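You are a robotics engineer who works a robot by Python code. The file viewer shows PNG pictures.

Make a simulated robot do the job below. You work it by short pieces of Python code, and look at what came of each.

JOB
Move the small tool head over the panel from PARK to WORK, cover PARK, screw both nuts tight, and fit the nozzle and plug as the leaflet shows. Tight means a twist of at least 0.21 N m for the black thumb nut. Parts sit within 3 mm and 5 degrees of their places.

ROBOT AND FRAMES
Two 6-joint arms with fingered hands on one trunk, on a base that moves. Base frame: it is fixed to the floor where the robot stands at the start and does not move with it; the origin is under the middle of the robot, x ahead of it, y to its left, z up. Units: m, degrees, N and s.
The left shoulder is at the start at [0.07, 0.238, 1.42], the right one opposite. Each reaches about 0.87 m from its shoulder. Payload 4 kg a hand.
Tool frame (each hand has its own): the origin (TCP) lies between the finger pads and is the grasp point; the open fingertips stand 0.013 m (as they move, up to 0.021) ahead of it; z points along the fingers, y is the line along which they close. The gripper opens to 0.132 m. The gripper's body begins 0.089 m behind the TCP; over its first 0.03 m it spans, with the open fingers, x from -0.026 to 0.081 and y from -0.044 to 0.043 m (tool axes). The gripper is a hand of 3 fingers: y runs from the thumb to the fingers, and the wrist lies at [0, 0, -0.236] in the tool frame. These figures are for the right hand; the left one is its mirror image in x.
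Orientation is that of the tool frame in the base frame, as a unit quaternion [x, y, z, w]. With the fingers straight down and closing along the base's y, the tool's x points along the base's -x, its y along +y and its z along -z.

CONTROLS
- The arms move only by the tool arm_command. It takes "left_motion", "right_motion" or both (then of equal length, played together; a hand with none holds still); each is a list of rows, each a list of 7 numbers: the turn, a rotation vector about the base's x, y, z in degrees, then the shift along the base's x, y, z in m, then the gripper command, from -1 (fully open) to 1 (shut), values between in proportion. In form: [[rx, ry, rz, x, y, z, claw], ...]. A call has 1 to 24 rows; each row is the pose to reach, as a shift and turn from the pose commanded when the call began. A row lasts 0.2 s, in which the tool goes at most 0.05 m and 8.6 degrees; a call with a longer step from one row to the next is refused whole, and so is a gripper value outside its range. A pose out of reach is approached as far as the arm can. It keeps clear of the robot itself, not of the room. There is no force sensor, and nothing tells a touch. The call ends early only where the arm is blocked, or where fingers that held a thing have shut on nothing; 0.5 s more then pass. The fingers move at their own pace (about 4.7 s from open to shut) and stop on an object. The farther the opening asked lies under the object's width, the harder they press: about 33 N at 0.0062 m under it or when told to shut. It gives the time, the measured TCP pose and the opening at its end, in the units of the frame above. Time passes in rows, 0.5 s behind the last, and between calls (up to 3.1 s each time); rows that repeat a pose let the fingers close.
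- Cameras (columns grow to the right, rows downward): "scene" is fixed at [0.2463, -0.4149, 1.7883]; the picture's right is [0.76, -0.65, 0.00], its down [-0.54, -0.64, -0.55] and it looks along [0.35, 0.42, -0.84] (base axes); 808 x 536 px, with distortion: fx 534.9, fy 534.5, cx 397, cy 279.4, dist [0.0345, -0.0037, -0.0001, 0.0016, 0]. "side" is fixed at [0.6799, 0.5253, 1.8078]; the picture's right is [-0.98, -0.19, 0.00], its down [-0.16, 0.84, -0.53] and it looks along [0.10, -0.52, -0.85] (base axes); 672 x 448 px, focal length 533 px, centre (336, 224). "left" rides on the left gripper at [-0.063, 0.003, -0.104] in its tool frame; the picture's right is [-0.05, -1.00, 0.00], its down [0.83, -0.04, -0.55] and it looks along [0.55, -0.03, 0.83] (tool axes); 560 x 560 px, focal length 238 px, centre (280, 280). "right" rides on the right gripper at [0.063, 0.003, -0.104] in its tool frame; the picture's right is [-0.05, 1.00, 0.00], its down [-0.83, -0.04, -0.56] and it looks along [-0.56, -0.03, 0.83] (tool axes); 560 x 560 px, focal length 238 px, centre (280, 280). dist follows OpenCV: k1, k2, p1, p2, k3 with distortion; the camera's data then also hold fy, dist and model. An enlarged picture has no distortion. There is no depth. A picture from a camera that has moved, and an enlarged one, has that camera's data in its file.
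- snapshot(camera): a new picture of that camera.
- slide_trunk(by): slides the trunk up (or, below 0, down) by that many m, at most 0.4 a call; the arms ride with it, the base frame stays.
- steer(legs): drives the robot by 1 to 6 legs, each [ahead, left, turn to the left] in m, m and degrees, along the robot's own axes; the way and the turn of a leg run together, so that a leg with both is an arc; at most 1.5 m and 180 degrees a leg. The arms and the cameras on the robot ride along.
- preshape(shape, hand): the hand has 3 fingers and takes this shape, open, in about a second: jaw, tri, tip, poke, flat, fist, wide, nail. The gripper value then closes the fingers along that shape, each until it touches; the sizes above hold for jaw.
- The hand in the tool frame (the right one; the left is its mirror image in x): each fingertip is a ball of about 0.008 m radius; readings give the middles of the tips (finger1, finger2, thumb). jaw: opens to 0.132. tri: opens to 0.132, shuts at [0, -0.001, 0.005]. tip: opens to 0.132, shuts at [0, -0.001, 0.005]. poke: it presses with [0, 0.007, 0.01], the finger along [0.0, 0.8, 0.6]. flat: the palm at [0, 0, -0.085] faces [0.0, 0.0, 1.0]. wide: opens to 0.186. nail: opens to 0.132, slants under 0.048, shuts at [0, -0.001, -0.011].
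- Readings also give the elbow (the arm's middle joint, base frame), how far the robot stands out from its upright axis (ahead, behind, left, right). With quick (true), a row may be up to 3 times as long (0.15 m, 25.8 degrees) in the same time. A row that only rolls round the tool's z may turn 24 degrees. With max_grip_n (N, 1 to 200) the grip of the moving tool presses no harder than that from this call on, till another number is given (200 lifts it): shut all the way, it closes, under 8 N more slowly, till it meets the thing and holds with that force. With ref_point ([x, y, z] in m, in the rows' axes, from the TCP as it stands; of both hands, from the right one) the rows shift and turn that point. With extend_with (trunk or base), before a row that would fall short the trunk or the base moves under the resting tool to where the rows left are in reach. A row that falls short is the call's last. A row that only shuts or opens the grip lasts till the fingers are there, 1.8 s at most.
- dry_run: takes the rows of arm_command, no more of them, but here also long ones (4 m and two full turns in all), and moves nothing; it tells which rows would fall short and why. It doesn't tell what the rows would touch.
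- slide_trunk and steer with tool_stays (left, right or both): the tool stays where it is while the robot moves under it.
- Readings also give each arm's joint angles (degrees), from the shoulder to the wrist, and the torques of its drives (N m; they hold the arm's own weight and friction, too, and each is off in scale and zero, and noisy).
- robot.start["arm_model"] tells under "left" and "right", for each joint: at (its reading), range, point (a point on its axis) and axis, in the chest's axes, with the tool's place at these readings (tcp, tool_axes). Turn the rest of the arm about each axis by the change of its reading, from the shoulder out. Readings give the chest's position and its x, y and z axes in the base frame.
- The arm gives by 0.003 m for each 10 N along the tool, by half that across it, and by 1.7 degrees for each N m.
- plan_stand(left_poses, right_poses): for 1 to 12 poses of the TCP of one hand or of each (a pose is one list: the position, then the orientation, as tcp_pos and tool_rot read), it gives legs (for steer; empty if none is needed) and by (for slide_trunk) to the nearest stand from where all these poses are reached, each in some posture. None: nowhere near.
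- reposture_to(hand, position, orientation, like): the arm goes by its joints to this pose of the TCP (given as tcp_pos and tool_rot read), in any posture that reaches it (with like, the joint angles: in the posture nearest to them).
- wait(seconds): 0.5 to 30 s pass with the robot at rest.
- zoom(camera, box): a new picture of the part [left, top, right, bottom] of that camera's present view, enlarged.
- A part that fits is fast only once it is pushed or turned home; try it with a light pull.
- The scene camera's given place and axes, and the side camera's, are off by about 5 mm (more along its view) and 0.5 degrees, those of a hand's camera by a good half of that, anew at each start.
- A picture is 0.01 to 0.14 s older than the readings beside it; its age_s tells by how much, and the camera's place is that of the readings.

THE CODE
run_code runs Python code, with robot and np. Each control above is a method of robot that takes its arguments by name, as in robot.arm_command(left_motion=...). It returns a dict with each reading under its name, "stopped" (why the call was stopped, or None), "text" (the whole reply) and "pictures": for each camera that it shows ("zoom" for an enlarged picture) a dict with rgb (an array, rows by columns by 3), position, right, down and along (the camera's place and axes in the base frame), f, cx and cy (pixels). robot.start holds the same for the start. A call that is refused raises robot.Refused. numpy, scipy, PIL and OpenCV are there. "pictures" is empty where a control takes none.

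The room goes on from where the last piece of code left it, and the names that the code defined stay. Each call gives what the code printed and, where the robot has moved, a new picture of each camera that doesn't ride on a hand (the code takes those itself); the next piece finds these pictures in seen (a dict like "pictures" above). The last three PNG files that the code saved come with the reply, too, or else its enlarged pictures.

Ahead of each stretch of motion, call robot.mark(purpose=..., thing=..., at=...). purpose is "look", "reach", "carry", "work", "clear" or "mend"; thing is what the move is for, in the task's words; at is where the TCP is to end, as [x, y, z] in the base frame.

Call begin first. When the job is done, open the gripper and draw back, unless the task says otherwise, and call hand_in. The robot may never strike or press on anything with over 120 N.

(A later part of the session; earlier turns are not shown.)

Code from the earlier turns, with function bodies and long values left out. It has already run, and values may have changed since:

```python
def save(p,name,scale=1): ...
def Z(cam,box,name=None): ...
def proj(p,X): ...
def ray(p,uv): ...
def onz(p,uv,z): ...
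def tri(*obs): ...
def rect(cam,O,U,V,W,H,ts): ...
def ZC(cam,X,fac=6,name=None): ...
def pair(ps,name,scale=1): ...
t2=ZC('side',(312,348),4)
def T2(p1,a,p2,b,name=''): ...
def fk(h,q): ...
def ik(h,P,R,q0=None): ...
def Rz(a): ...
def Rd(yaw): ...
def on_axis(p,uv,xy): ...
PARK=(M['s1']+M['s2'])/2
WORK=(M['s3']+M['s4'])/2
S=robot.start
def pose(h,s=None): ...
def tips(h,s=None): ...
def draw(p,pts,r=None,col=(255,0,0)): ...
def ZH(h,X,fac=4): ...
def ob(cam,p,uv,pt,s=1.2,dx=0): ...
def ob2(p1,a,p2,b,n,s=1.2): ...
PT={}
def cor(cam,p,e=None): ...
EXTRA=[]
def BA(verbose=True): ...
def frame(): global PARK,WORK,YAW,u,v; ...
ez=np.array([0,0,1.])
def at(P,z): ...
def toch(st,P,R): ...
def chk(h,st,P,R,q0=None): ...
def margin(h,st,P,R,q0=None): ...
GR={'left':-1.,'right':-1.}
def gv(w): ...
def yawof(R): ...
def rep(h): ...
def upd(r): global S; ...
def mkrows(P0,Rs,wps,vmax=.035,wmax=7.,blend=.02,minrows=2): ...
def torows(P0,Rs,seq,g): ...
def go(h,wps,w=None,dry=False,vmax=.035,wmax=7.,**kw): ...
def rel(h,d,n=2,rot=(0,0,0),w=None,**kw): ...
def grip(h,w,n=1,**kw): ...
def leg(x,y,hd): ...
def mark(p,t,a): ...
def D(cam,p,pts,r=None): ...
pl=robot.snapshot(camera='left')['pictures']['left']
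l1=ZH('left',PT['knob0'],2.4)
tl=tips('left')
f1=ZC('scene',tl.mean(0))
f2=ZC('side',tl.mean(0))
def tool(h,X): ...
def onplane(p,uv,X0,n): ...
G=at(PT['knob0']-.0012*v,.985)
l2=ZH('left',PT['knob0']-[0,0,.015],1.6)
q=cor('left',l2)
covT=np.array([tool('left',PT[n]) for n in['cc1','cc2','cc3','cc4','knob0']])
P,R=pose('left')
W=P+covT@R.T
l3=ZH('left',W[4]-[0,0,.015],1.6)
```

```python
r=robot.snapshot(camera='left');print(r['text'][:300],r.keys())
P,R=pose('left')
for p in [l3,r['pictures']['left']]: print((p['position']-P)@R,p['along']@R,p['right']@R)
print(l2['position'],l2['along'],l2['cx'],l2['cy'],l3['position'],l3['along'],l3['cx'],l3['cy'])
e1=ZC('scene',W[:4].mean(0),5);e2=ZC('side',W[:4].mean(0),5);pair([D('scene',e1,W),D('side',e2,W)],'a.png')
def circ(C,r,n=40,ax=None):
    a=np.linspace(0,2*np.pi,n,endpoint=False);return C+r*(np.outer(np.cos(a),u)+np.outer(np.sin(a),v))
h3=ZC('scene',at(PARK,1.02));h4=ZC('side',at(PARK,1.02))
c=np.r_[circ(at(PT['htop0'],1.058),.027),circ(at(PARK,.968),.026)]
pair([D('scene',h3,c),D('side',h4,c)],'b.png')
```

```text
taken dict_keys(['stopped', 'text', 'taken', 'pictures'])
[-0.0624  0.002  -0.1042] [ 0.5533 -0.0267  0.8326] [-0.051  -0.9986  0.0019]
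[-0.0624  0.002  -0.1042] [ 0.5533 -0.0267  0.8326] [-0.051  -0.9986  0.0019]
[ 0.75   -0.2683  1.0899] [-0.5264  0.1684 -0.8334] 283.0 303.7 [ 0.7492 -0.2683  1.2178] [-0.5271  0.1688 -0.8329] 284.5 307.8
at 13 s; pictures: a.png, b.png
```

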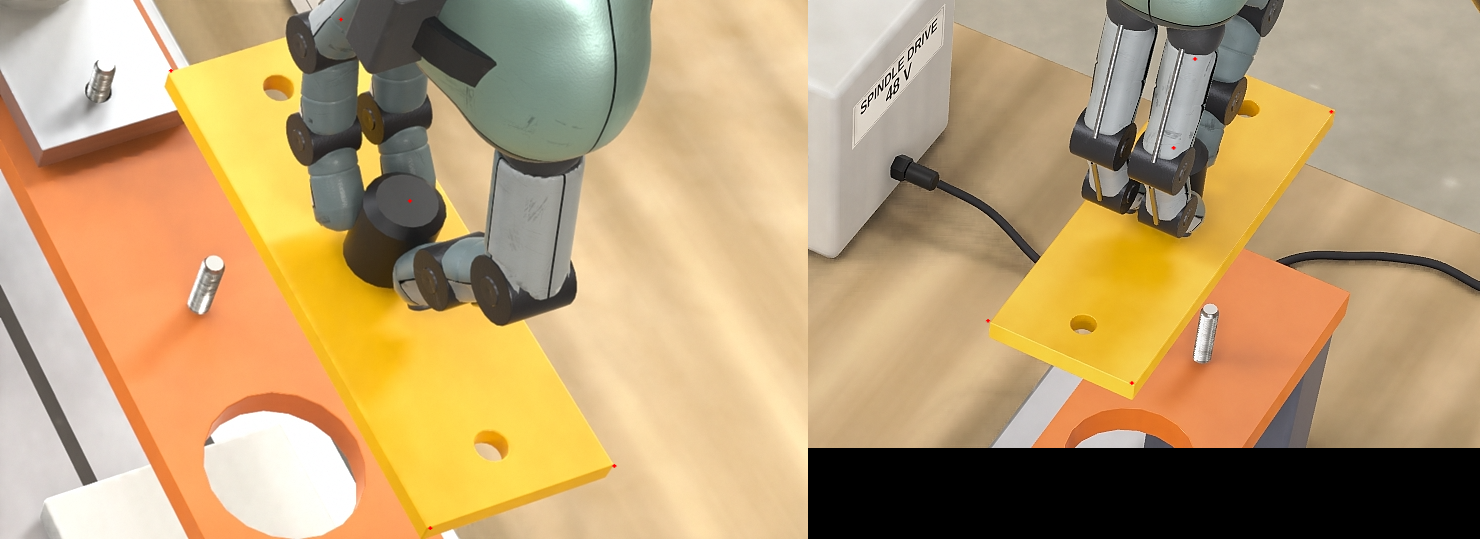

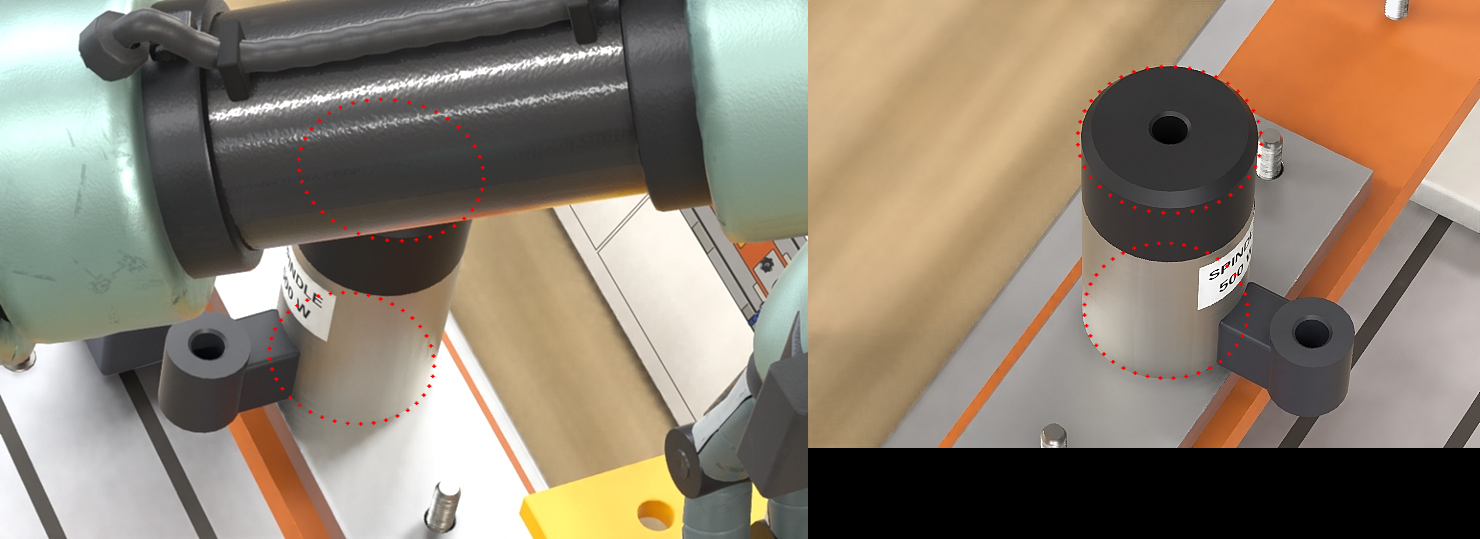

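```python
def TF(p1,a,p2,b,name=''):
    X,e=tri((cor('scene',p1),a),(cor('side',p2),(b[0]-808,b[1])));print(name,X,e);return X
ch1=TF(e1,(278,88),e2,(1083.5,324),'hole1');ch2=TF(e1,(490.5,445.5),e2,(1247.5,108),'hole2')
q=cor('left',l3)
print(proj(q,ch1)*2,proj(q,ch2)*2)
ch1=tri((cor('scene',e1),(278,88)),(cor('side',e2),(1083.5-808,324)),(q,(201/2,499.5/2)));ch2=tri((cor('scene',e1),(490.5,445.5)),(cor('side',e2),(1247.5-808,108)),(q,(930.5/2,537.5/2)));print(ch1,ch2)
covH=np.array([tool('left',ch1[0]),tool('left',ch2[0])]);print(covH)
def go2(wl,wr,wL=None,wR=None,vmax=.035,wmax=7.,**kw):
    a={};seqs={}
    for h,wps,w in(('left',wl,wL),('right',wr,wR)):
        P0,Rs=pose(h);seqs[h]=(P0,Rs,mkrows(P0,Rs,wps,vmax,wmax))
        if w is not None: GR[h]=gv(w)
    n=max(len(s[2]) for s in seqs.values());assert n<=24,n
    for h,(P0,Rs,sq) in seqs.items(): a[h+'_motion']=torows(P0,Rs,sq+sq[-1:]*(n-len(sq)),GR[h])
    upd(robot.arm_command(**a,**kw));rep('left');rep('right')
stR=[.2,.305,-20.];stL=[.165,0.0,-37.5]
mark('reach','tool head',at(PARK,1.045))
upd(robot.steer(legs=[leg(*stR)]));print(S['robot x, y, heading'],S['stopped']);rep('left');rep('right')
b=S['robot x, y, heading']
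Pl=Rz(b[2])@(Rz(stL[2]).T@(at(PARK,1.04)-[stL[0],stL[1],0]))+[b[0],b[1],0];Yl=YAW-stL[2]+b[2]
print(Pl,Yl)
Pr,_=pose('right')
wr=[(at(Pr+.06*u,1.09),Rd(YAW)),(at(PARK-.05*u,1.105),None),(at(PARK,1.10),None)]
go('right',wr,dry=True);go('left',[(Pl,Rd(Yl))],dry=True)
```

```text
hole1 [ 0.7134 -0.1864  1.0916] [0.0001, 0.0001]
hole2 [ 0.666  -0.3099  1.0937] [0.0001, 0.0001]
[197.3357 497.5455] [931.4764 538.8577]
(array([ 0.7132, -0.1866,  1.0916]), [0.0003, 0.0002, 0.0004]) (array([ 0.6661, -0.3099,  1.0936]), [0.0001, 0.0002, 0.0001])
[[ 0.0004  0.066   0.0218]
 [ 0.0005 -0.066   0.0203]]
[0.1984, 0.304, -20.0] None
left [0.799  0.2078 1.1131] yaw -0.69 zax [-0.002 -0.002 -1.   ] w 0.0157 q [39.3, -15.6, 0.0, 70.4, -12.8, -110.0, 114.8] tq [13.29, -3.8, 0.09, 4.63, 0.06, 0.05, 0.05] stop None
right [ 0.578  -0.0531  1.0576] yaw -20.04 zax [ 0.  0. -1.] w 0.1322 q [14.1, -6.2, 0.0, 101.1, -6.7, -115.0, -91.3] tq [10.78, -1.37, 0.07, 5.45, 0.01, 0.14, -0.01] stop None
[0.7867 0.4444 1.04  ] -3.258437267913081
8 every row is in reach
right fingertips at the last pose, as now bent (base frame): [[0.781, 0.03, 1.095], [0.804, 0.022, 1.095], [0.74, -0.113, 1.096]]
9 every row is in reach
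left fingertips at the last pose, as now bent (base frame): [[0.799, 0.458, 1.034], [0.775, 0.459, 1.034], [0.786, 0.427, 1.036]]
at 16 s; pictures: scene, side
```

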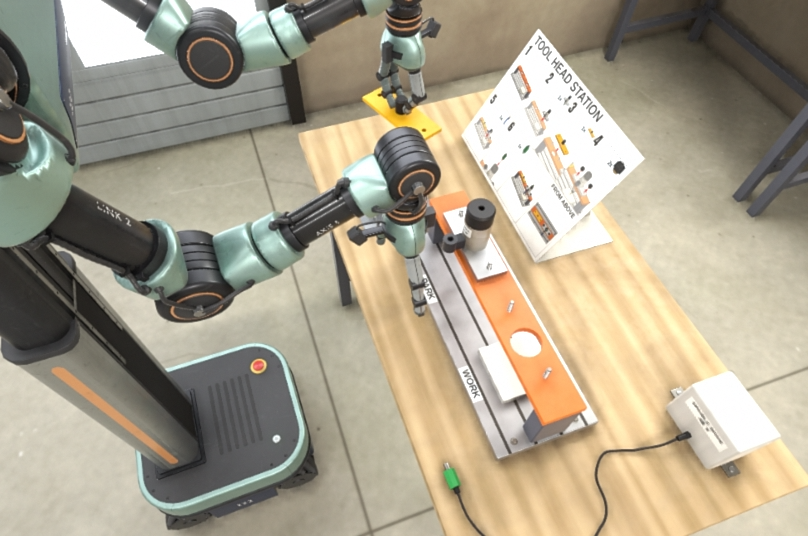

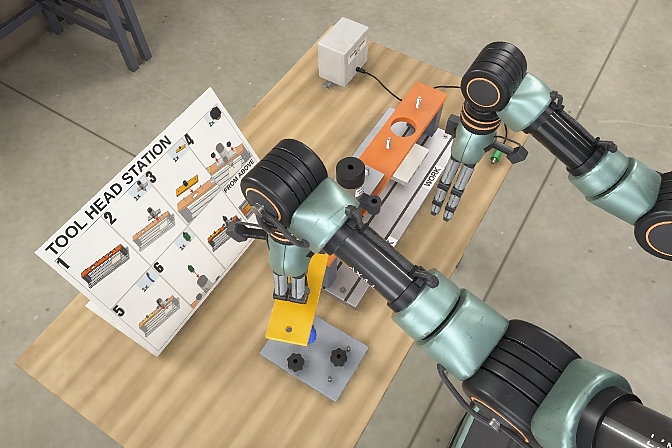

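```python
l4=ZH('left',PT['nutA'],3)
r4=ZH('right',at(PARK,.95),2.5)
go2([(Pl,Rd(Yl))],[(at(Pr+.1*u,1.088),Rd(YAW)),(at(PARK,1.088),None)],wR=.075)
r5=ZH('right',at(PARK,1.0),2)
allp=np.array([PT[n] for n in['s1','s2','s3','s4','htop0','hsock0','bolt2','nutA','pin1','pin2']])
pair([D('left',l4,allp),D('right',r4,allp)],'a.png',1.5);save(D('right',r5,allp),'b.png',2)
tr=tips('right');f1=ZC('scene',tr.mean(0));f2=ZC('side',tr.mean(0));pair([D('scene',f1,tr,.008),D('side',f2,tr,.008)],'c.png')
```

```text
left [0.7872 0.4438 1.0392] yaw -3.21 zax [ 0.0001  0.002  -1.    ] w 0.0157 q [17.7, 15.9, 0.0, 90.9, 15.9, -108.4, 107.0] tq [9.35, 4.94, 0.03, 4.69, -0.03, -0.01, -0.08] stop None
right [ 0.7655 -0.0438  1.0875] yaw -20.51 zax [-0.0039  0.0007 -1.    ] w 0.0736 q [51.3, -10.8, 0.0, 45.5, -6.8, -97.3, -81.9] tq [18.32, -2.21, 0.07, 5.99, -0.04, 0.09, -0.05] stop None
at 19 s; pictures: scene, side, a.png, b.png, c.png
```

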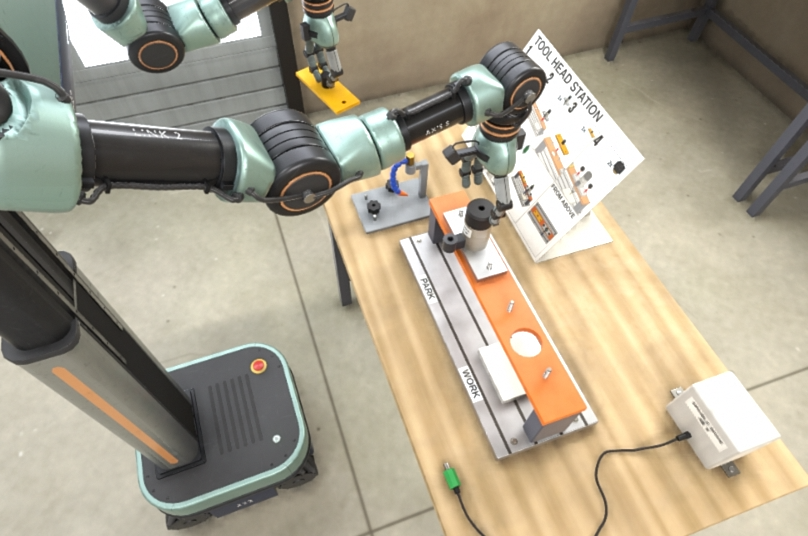

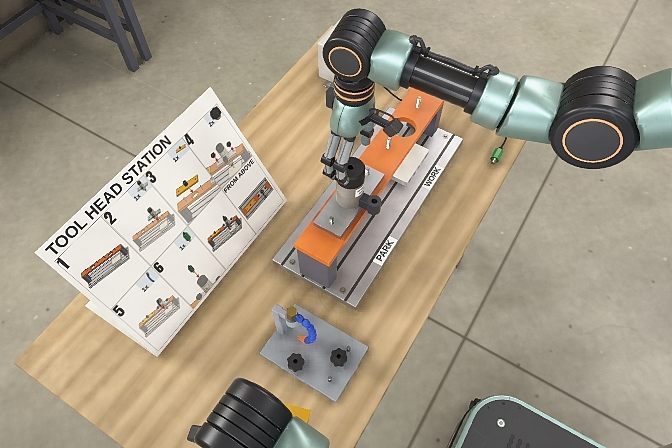

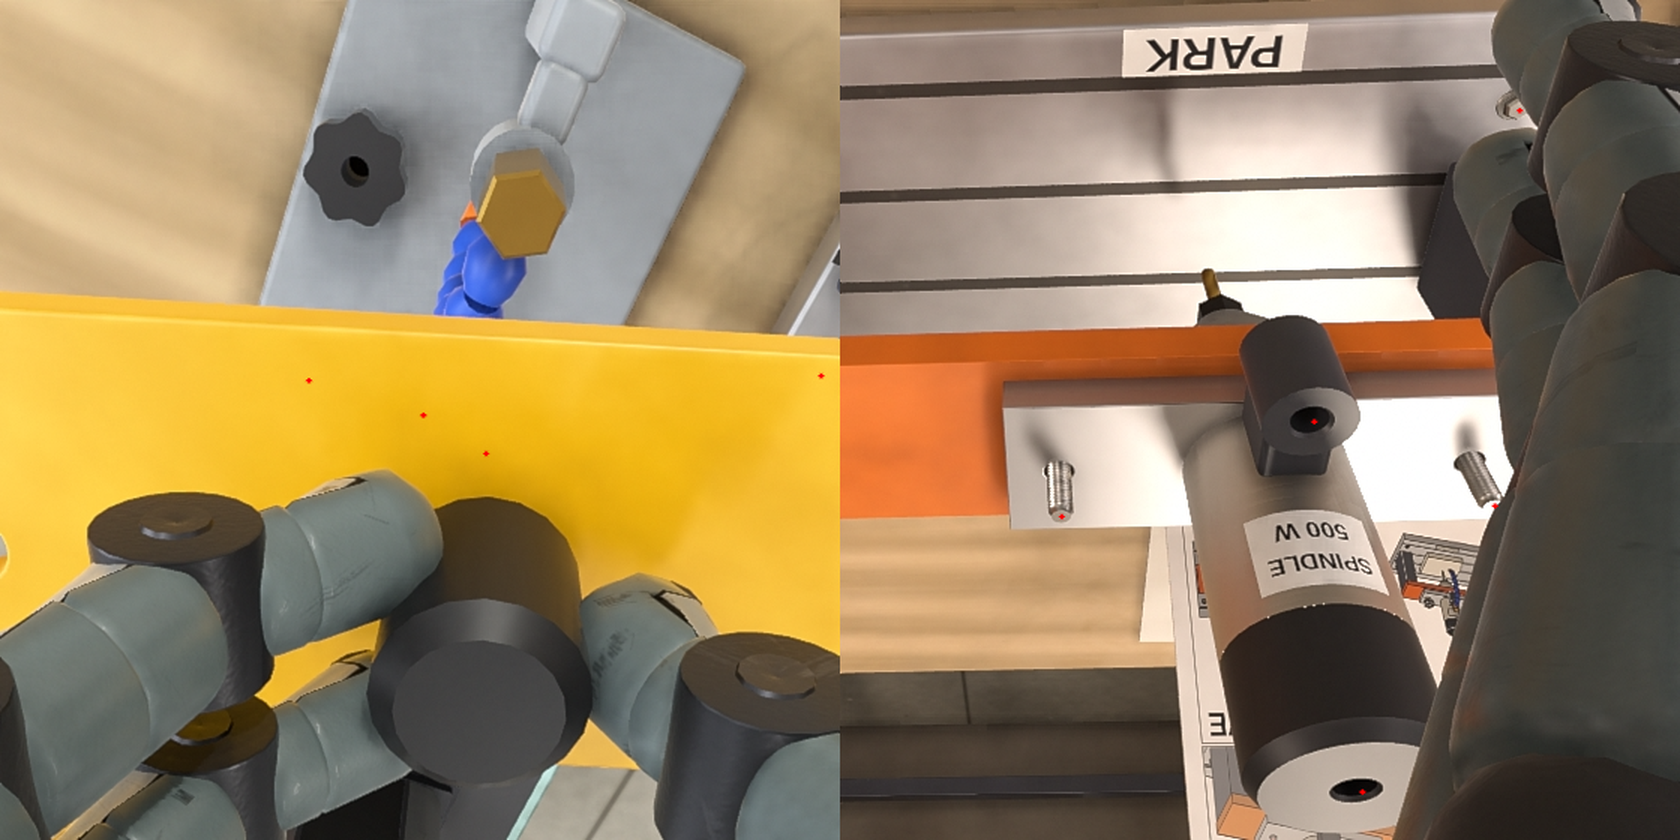

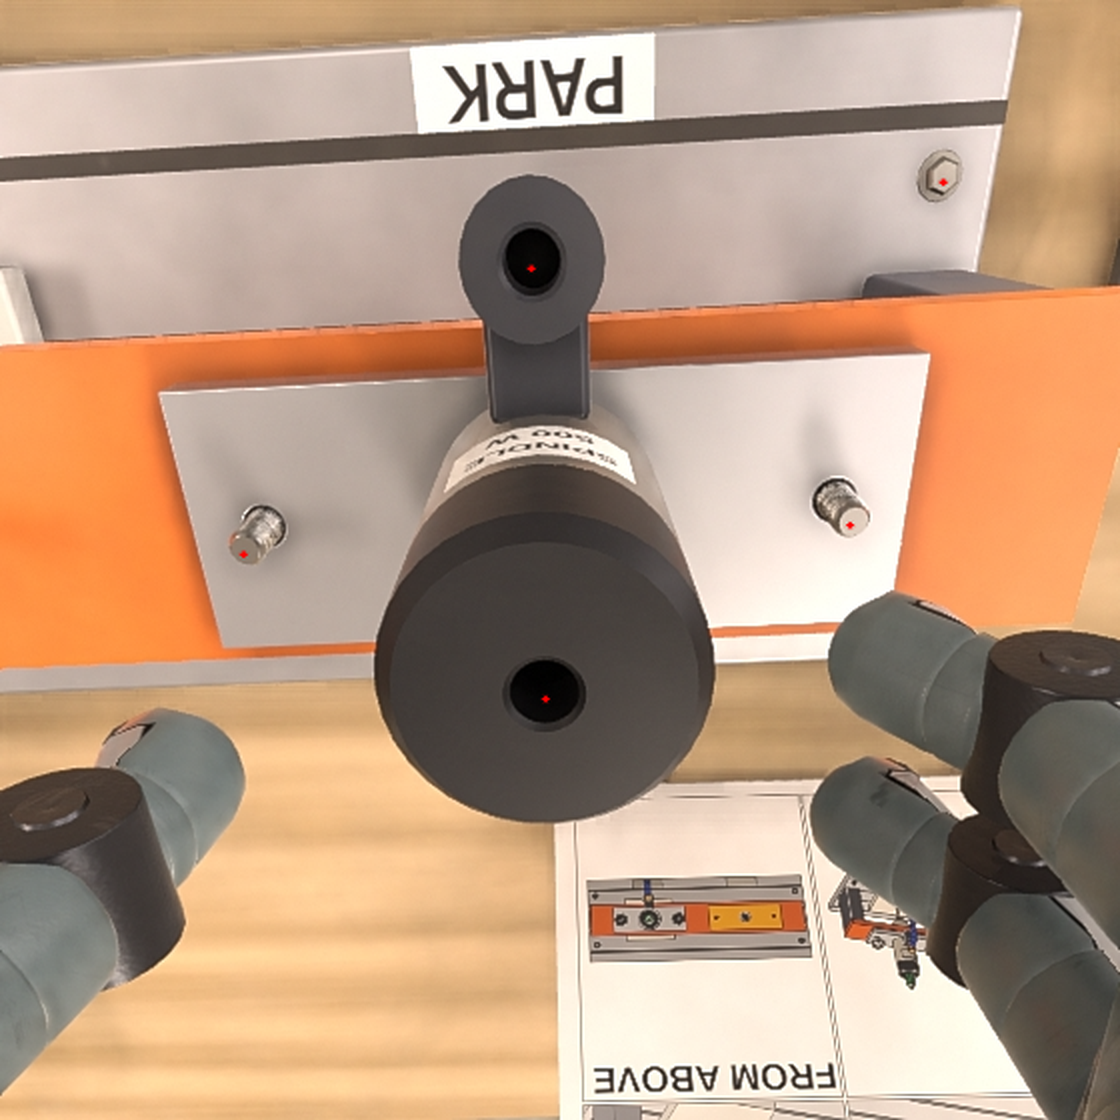

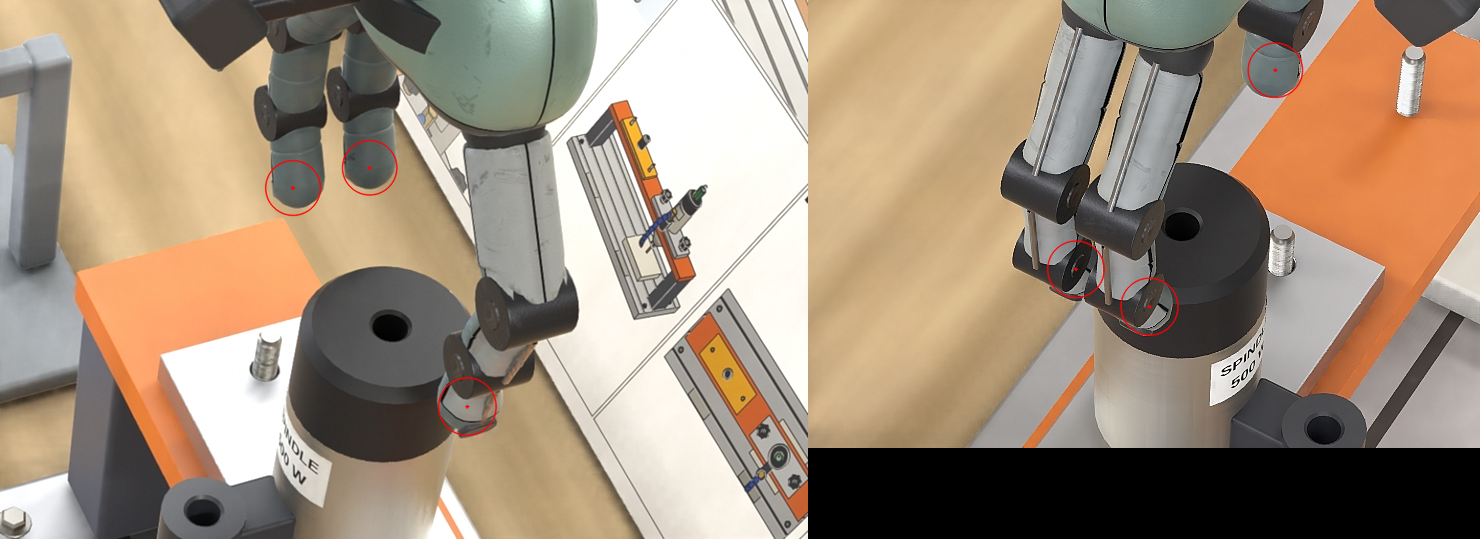

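```python
for uv,n in [((532,259),'hsock0'),((544.5,693),'htop0'),((245,549),'s2'),((853,522),'s1'),((943,177),'bolt2')]: ob('right',r5,np.array(uv)/2,n,.8)
for uv,n in [((1312,421),'hsock0'),((1356,790),'htop0'),((1061,516),'s2')]: ob('right',r4,(np.array(uv)-[840,0])/1.5,n,1)
ob('left',l4,np.array((521,214))/1.5,'noz0',1);ob('left',l4,np.array((355,171))/1.5,'nutB',1);ob('side',t2,(1078-808,277),'nutB')
ob('scene',f1,(297,183),tr[0],2.5);ob('scene',f1,(368,165),tr[1],2.5);ob('side',f2,(1270,69),tr[2],2.5,808)
for uv,X in [((178,780),tr[2]),((897,660),tr[0]),((873,819),tr[1])]: ob('right',r5,np.array(uv)/2,X,3)
EXTRA.append(lambda pt:[(pt['nutA'][2]-pt['nutB'][2])/.0003])
BA();frame()
print('bit',on_axis(cor('right',r4),((1208-840)/1.5,271/1.5),PARK))
G=at(PT['htop0']-.0004*v,1.042)
mark('reach','tool head',G)
go('right',[(at(G,1.07),Rd(YAW),.02),(G,None,.018)],w=.066)
grip('right',0,1,max_grip_n=40)
r6=ZH('right',(280,230),2);save(D('right',r6,[PT['s1'],PT['s2'],PT['hsock0'],PT['htop0']]),'a.png',2)
```

```text
res scene s1 [ 0.5166 -2.6981]
res scene s2 [ 0.1019 -2.3657]
res right [ 0.4666 -0.1316  0.9822] [15.2657  0.2381]
res left [ 0.6876 -0.214   1.0568] [0.739  7.4301]
scene [ 0.7752  1.1522 10.1051] [-0.2438  0.6059 -0.2321]
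side [ 0.7547 -0.0941  1.7835] [-0.1967 -0.4289 -0.0026]
left [-0.6041  0.1008  2.0549] [-0.1994 -0.0752 -0.1802]
right [ 2.7518 -0.2789  1.235 ] [ 0.1491  0.0379 -0.0629]
beamc [0.7801 0.0973 0.9545] [0.7 0.7 1.1]
bolt1 [ 0.5904 -0.3413  0.8454] [0.6 0.6 0.9]
bolt2 [0.7551 0.0924 0.8454] [0.6 0.6 0.9]
cc1 [ 0.6912 -0.1606  0.9638] [0.7 0.5 0.8]
cc2 [ 0.7469 -0.1815  0.9638] [0.5 0.5 0.9]
cc3 [ 0.6882 -0.3365  0.9637] [0.5 0.5 0.9]
cc4 [ 0.6328 -0.3155  0.9643] [0.5 0.5 0.7]
hsock0 [ 0.7188 -0.0243  0.996 ] [0.4 0.4 0.6]
htop0 [ 0.7678 -0.0428  1.0619] [0.4 0.4 0.5]
knob0 [ 0.69   -0.2483  0.996 ] [0.4 0.3 0.5]
noz0 [0.8222 0.2036 0.9727] [0.6 0.6 0.9]
noztip0 [0.8203 0.2057 0.8459] [1.  1.  1.3]
nutA [0.7379 0.2282 0.8523] [0.8 0.8 1.2]
nutB [0.8131 0.2512 0.8523] [0.8 0.8 1.2]
pin1 [0.7464 0.2677 0.8469] [0.8 0.9 1.3]
pin2 [0.7231 0.206  0.8469] [0.8 0.8 1.2]
plugtip0 [ 0.4756 -0.291   0.8312] [0.6 0.7 1.4]
s1 [0.7911 0.0188 0.9847] [0.4 0.4 0.5]
s2 [ 0.7444 -0.1049  0.9847] [0.3 0.4 0.5]
s3 [ 0.7134 -0.1867  0.9849] [0.3 0.3 0.5]
s4 [ 0.6666 -0.3104  0.9849] [0.4 0.4 0.5]
slot1 [ 0.5707 -0.3521  0.8407] [0.6 0.7 0.9]
slot2 [0.7469 0.1136 0.8407] [0.7 0.6 0.9]
bit [ 0.7678 -0.0428  0.8675]
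right [ 0.7688 -0.0432  1.0439] yaw -21.09 zax [ 0.0043  0.0012 -1.    ] w 0.0658 q [52.6, -10.3, 0.0, 35.0, -6.2, -87.7, -80.6] tq [18.42, -2.18, 0.05, 5.76, 0.08, 0.12, 0.0] stop None
right [ 0.7677 -0.0439  1.0418] yaw -20.98 zax [ 0.0023  0.0016 -1.    ] w 0.0435 q [52.2, -10.3, 0.0, 35.6, -6.2, -88.0, -80.8] tq [19.59, -4.51, 0.05, 6.67, 0.35, -0.21, 0.06] stop None
[[0.012, 0.03, 0.0049], [-0.0119, 0.0293, 0.0052], [0.0002, -0.03, 0.0039]]
at 22 s; pictures: scene, side, a.png
```

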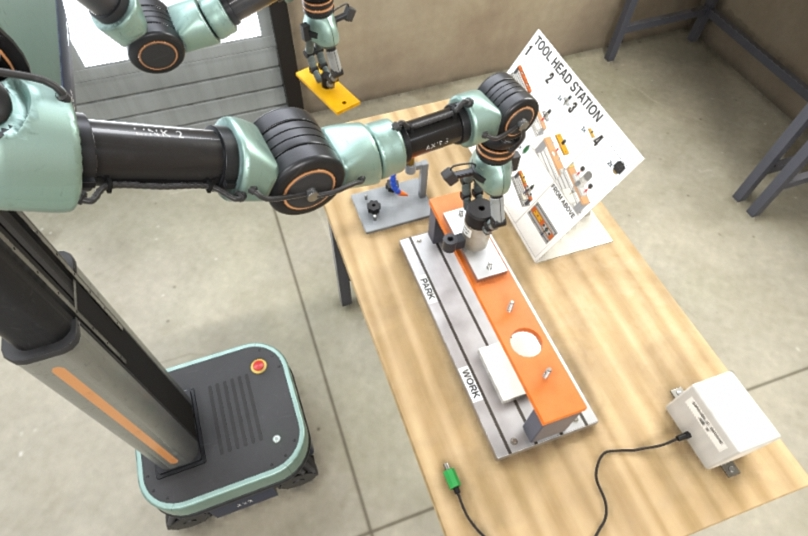

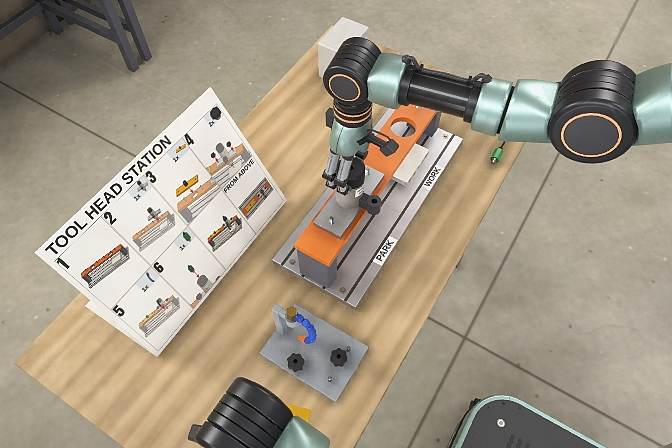

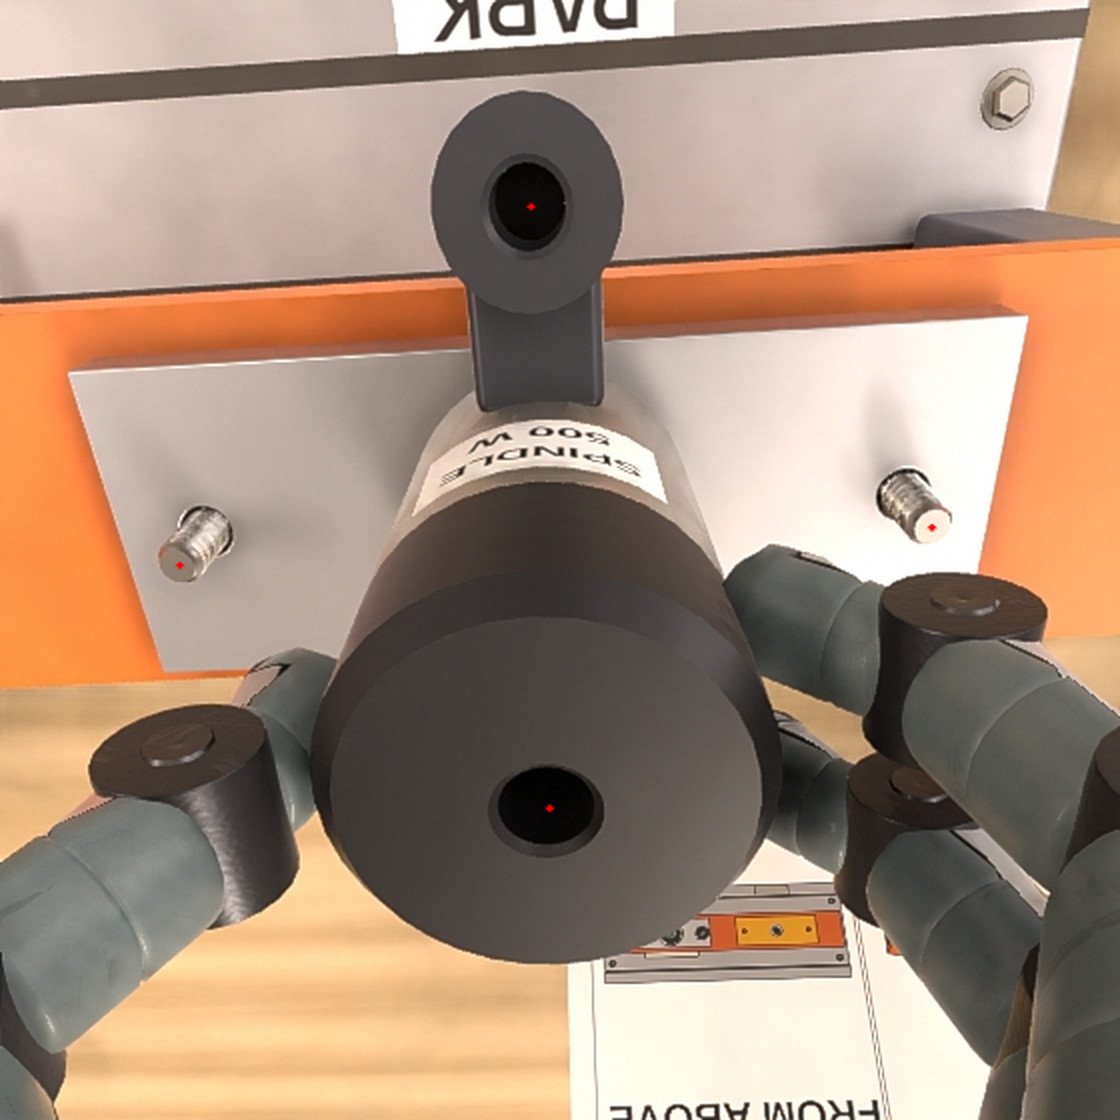

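```python
P,R=pose('right');Pg=P.copy()
hdT=np.array([tool('right',X) for X in[at(PT['s1'],.968),at(PT['s2'],.968),PT['hsock0'],PT['htop0'],at(PARK,.8675)]])
mark('carry','tool head',at(WORK,1.042))
go('right',[(P+.035*ez,None,.008),(P+.134*ez,None,.025)])
P,R=pose('right');W=P+hdT@R.T
r7=ZH('right',(280,230),2);save(D('right',r7,W),'a.png',2)
f1=ZC('scene',W[:2].mean(0),4);f2=ZC('side',W[:2].mean(0),4);pair([D('scene',f1,W),D('side',f2,W)],'c.png')
```

```text
right [ 0.7681 -0.0435  1.1768] yaw -21.09 zax [ 0.0023  0.0016 -1.    ] w 0.0437 q [54.7, -11.6, 0.0, 55.5, -7.1, -110.3, -82.0] tq [25.17, -3.22, -0.03, 9.48, 0.04, 0.12, -0.05] stop None
at 25 s; pictures: scene, side, a.png, c.png
```

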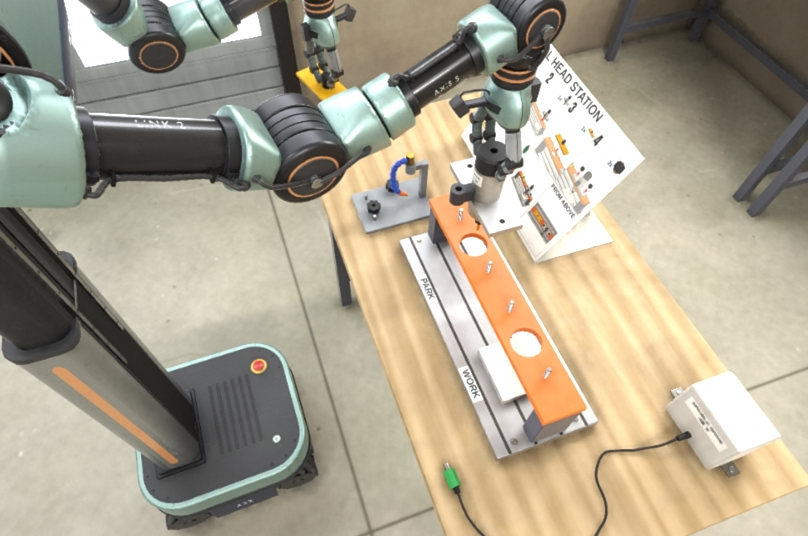

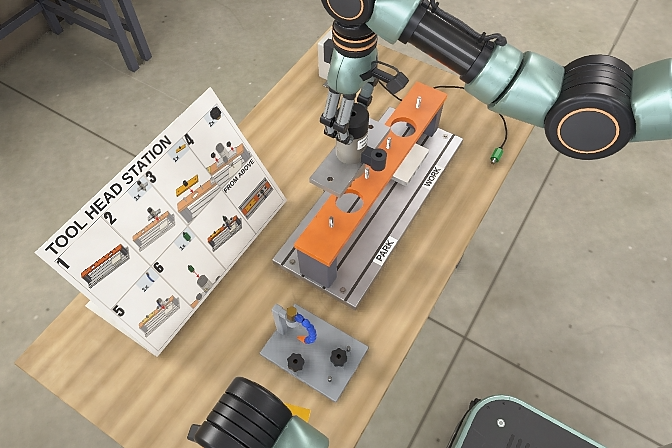

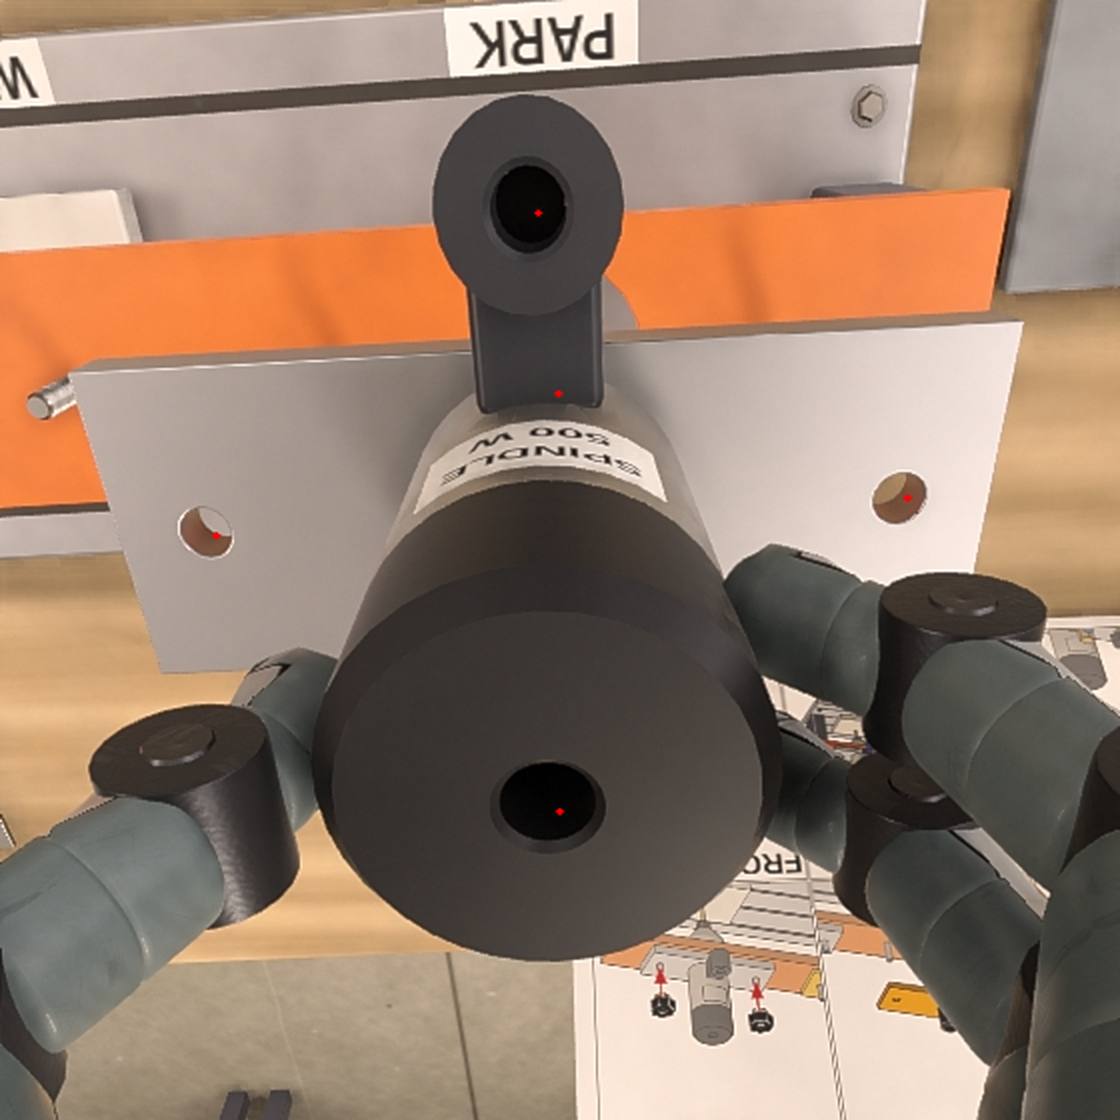

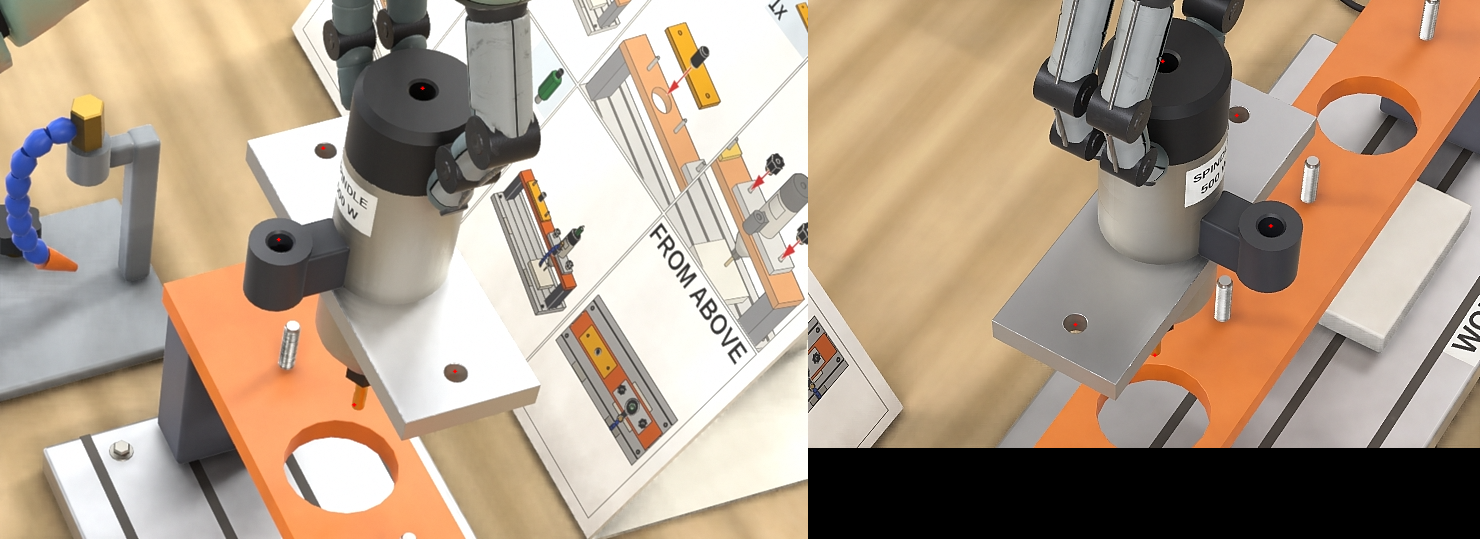

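```python
a=TF(f1,(326,150),f2,(1075,323),'holeL');b=TF(f1,(456,373),f2,(1238,115),'holeR')
d=(WORK-(a+b)/2)*[1,1,0];print(d,WORK-PARK,np.degrees(np.arctan2(-(a-b)[0],(a-b)[1])),YAW)
P,R=pose('right')
wp=[(P+d,None,.03),(P+d-.03*ez,None,.015),(P+d-.102*ez,None,.013)]
go('right',wp,dry=True);go('right',wp)
P,R=pose('right');W=P+hdT@R.T
T=[at(PT['s3'],W[0][2]),at(PT['s4'],W[0][2])]
r8=ZH('right',(280,230),2);save(D('right',r8,T),'a.png',2)
f1=ZC('scene',W[:2].mean(0),5);f2=ZC('side',W[:2].mean(0),6);pair([D('scene',f1,T),D('side',f2,T)],'c.png')
```

```text
holeL [0.7921 0.0178 1.1021] [0.0003, 0.0003]
holeR [ 0.7442 -0.1053  1.1025] [0.0004, 0.0004]
[-0.0782 -0.2048 -0.    ] [-0.0778 -0.2055  0.0001] -21.245089984237243 -20.71677674940989
17 every row is in reach
right fingertips at the last pose, as now bent (base frame): [[0.69, -0.215, 1.069], [0.712, -0.225, 1.069], [0.68, -0.276, 1.07]]
right [ 0.6906 -0.2475  1.0752] yaw -21.09 zax [ 0.0023  0.0016 -1.    ] w 0.0437 q [50.2, 11.4, 0.0, 45.3, 7.4, -95.6, -97.0] tq [25.2, 2.89, 0.22, 9.51, -0.02, -0.01, 0.01] stop None
at 30 s; pictures: scene, side, a.png, c.png
```

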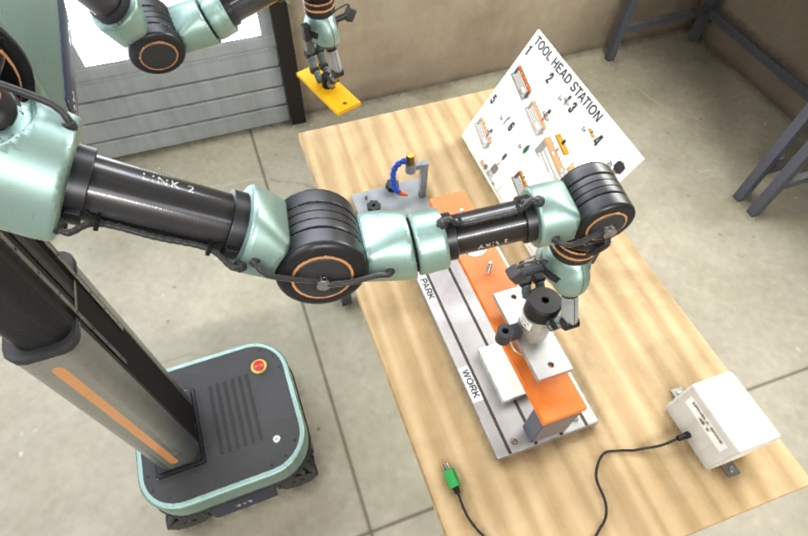

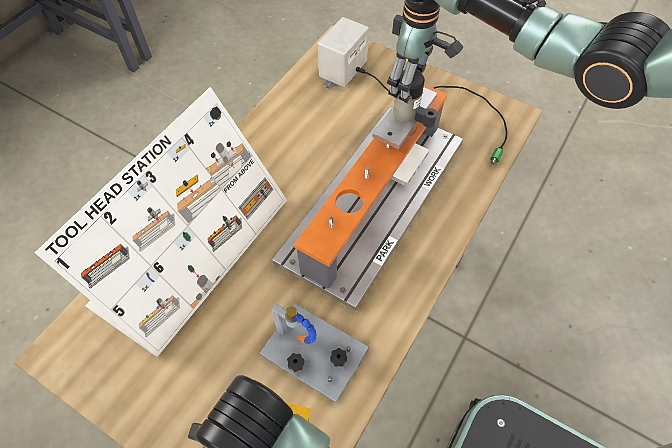

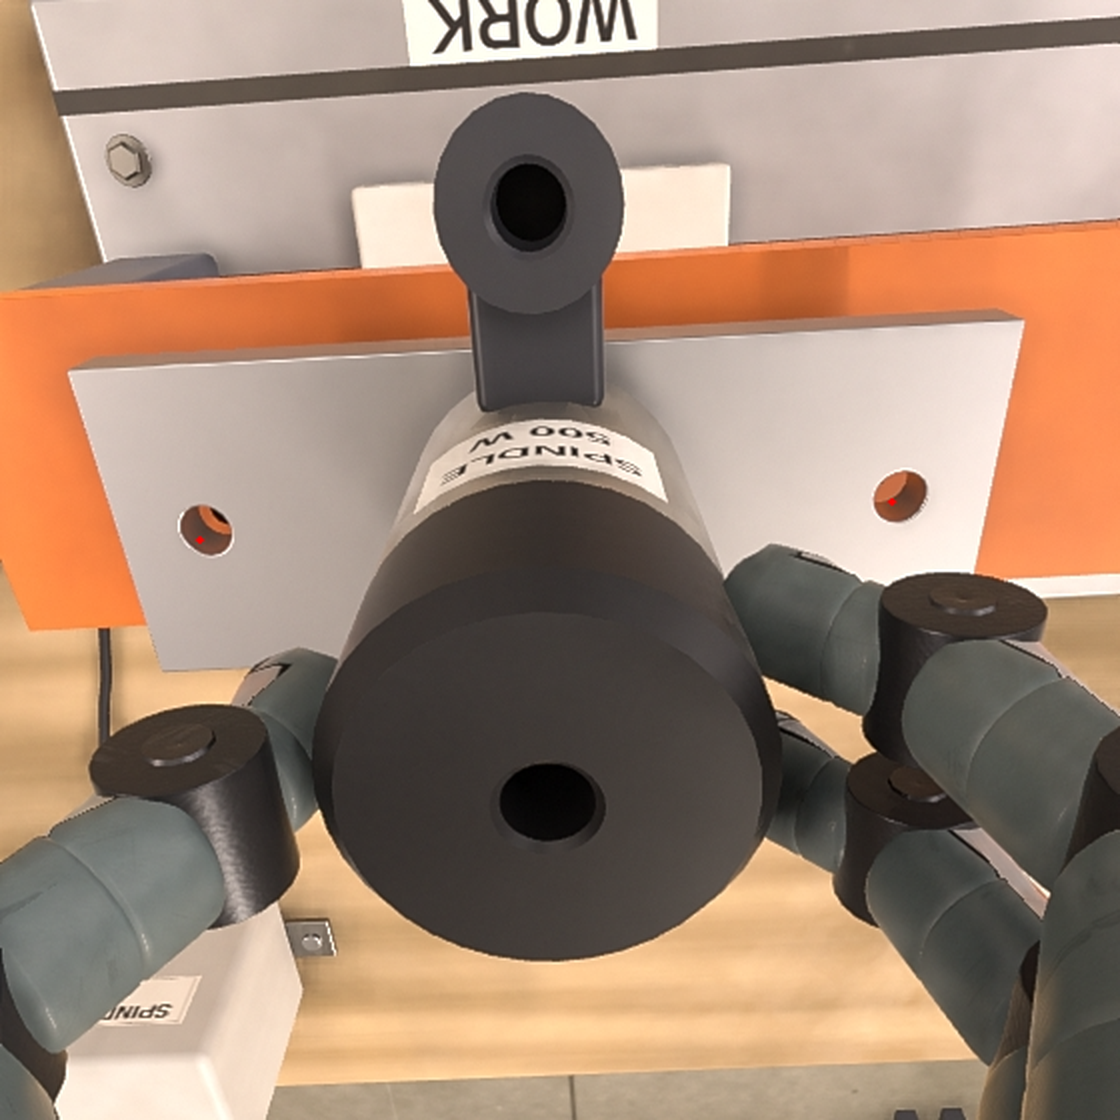

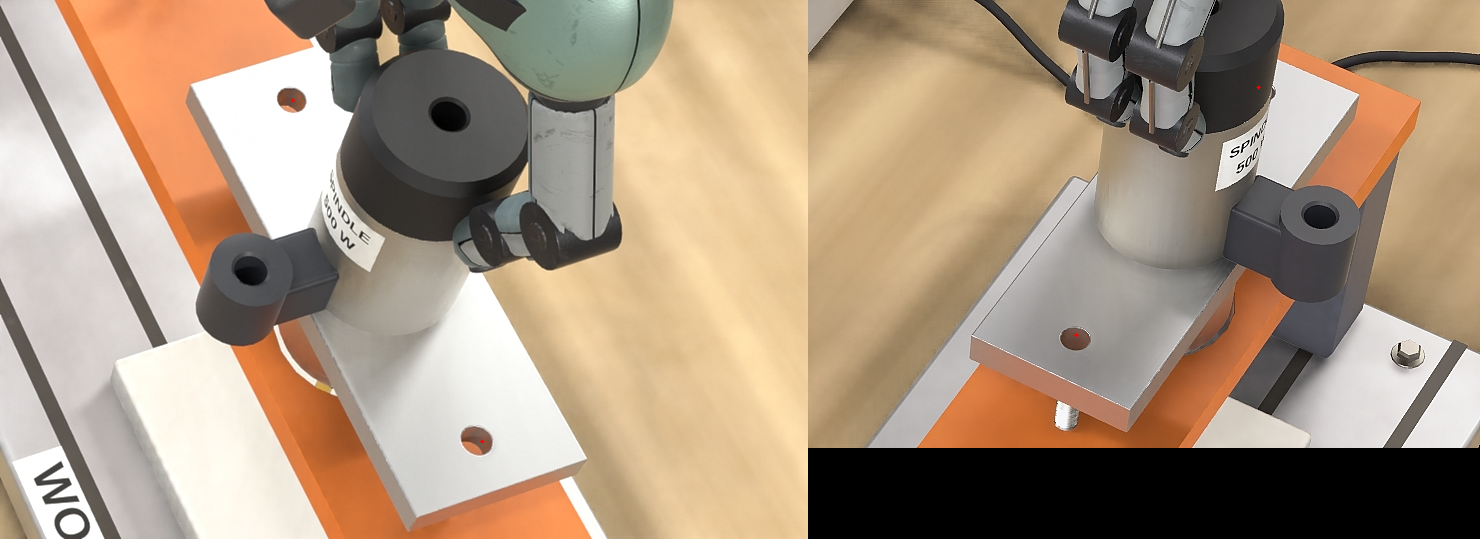

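```python
a=TF(f1,(291.5,100.5),f2,(1075,338.5),'holeL');b=onz(cor('scene',f1),(476.5,440.5),a[2]+.0003)
print('fixed',PT['s3']-a,PT['s4']-b)
q=cor('right',r8);a2=onz(q,(900.5/2,496/2),a[2]);b2=onz(q,(206.5/2,530.5/2),a[2]+.0003);print('hand',PT['s3']-a2,PT['s4']-b2, onz(q,(123/2,159/2),PT['bolt1'][2])-PT['bolt1'])
ht=TF(f1,(247.5,267.5),f2,(1320.5,214.5),'sock');print(ht-(PT['hsock0']+WORK-PARK))
```

```text
holeL [ 0.7135 -0.1862  1.0001] [0.0001, 0.0001]
fixed [-0.0001 -0.0005 -0.0153] [ 0.0007 -0.0013 -0.0156]
hand [-0.0004 -0.0021 -0.0153] [ 0.0006 -0.0018 -0.0156] [-0.0008  0.0003  0.    ]
sock [ 0.6406 -0.2277  1.0292] [0.0002, 0.0002]
[-0.0004  0.002   0.0331]
at 30 s; pictures: none, as the robot has not moved
```

```python
def rows(h,rs,**kw):
    upd(robot.arm_command(**{h+'_motion':[[*map(float,r[:6]),float(r[6]) if len(r)>6 else GR[h]] for r in rs]},**kw))
    if len(rs[-1])>6: GR[h]=float(rs[-1][6])
    rep(h)
rows('right',[[0,0,.42,.0003,-.0011,-z] for z in [.001,.003,.006,.009,.013,.018,.023,.027,.030,.0325]])
f1=ZC('scene',at(WORK,.98),5);f2=ZC('side',at(WORK,.98),6);T=[at(PT['s3'],.968),at(PT['s4'],.968),PT['hsock0']+WORK-PARK,PT['htop0']+WORK-PARK];pair([D('scene',f1,T),D('side',f2,T)],'c.png')
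```

```text
right [ 0.6911 -0.2491  1.0413] yaw -20.51 zax [ 0.0004  0.002  -1.    ] w 0.0437 q [51.2, 11.0, 0.0, 37.5, 7.0, -89.0, -98.2] tq [24.72, 2.67, 0.07, 9.03, 0.08, 0.13, -0.06] stop None
at 32 s; pictures: scene, side, c.png
```

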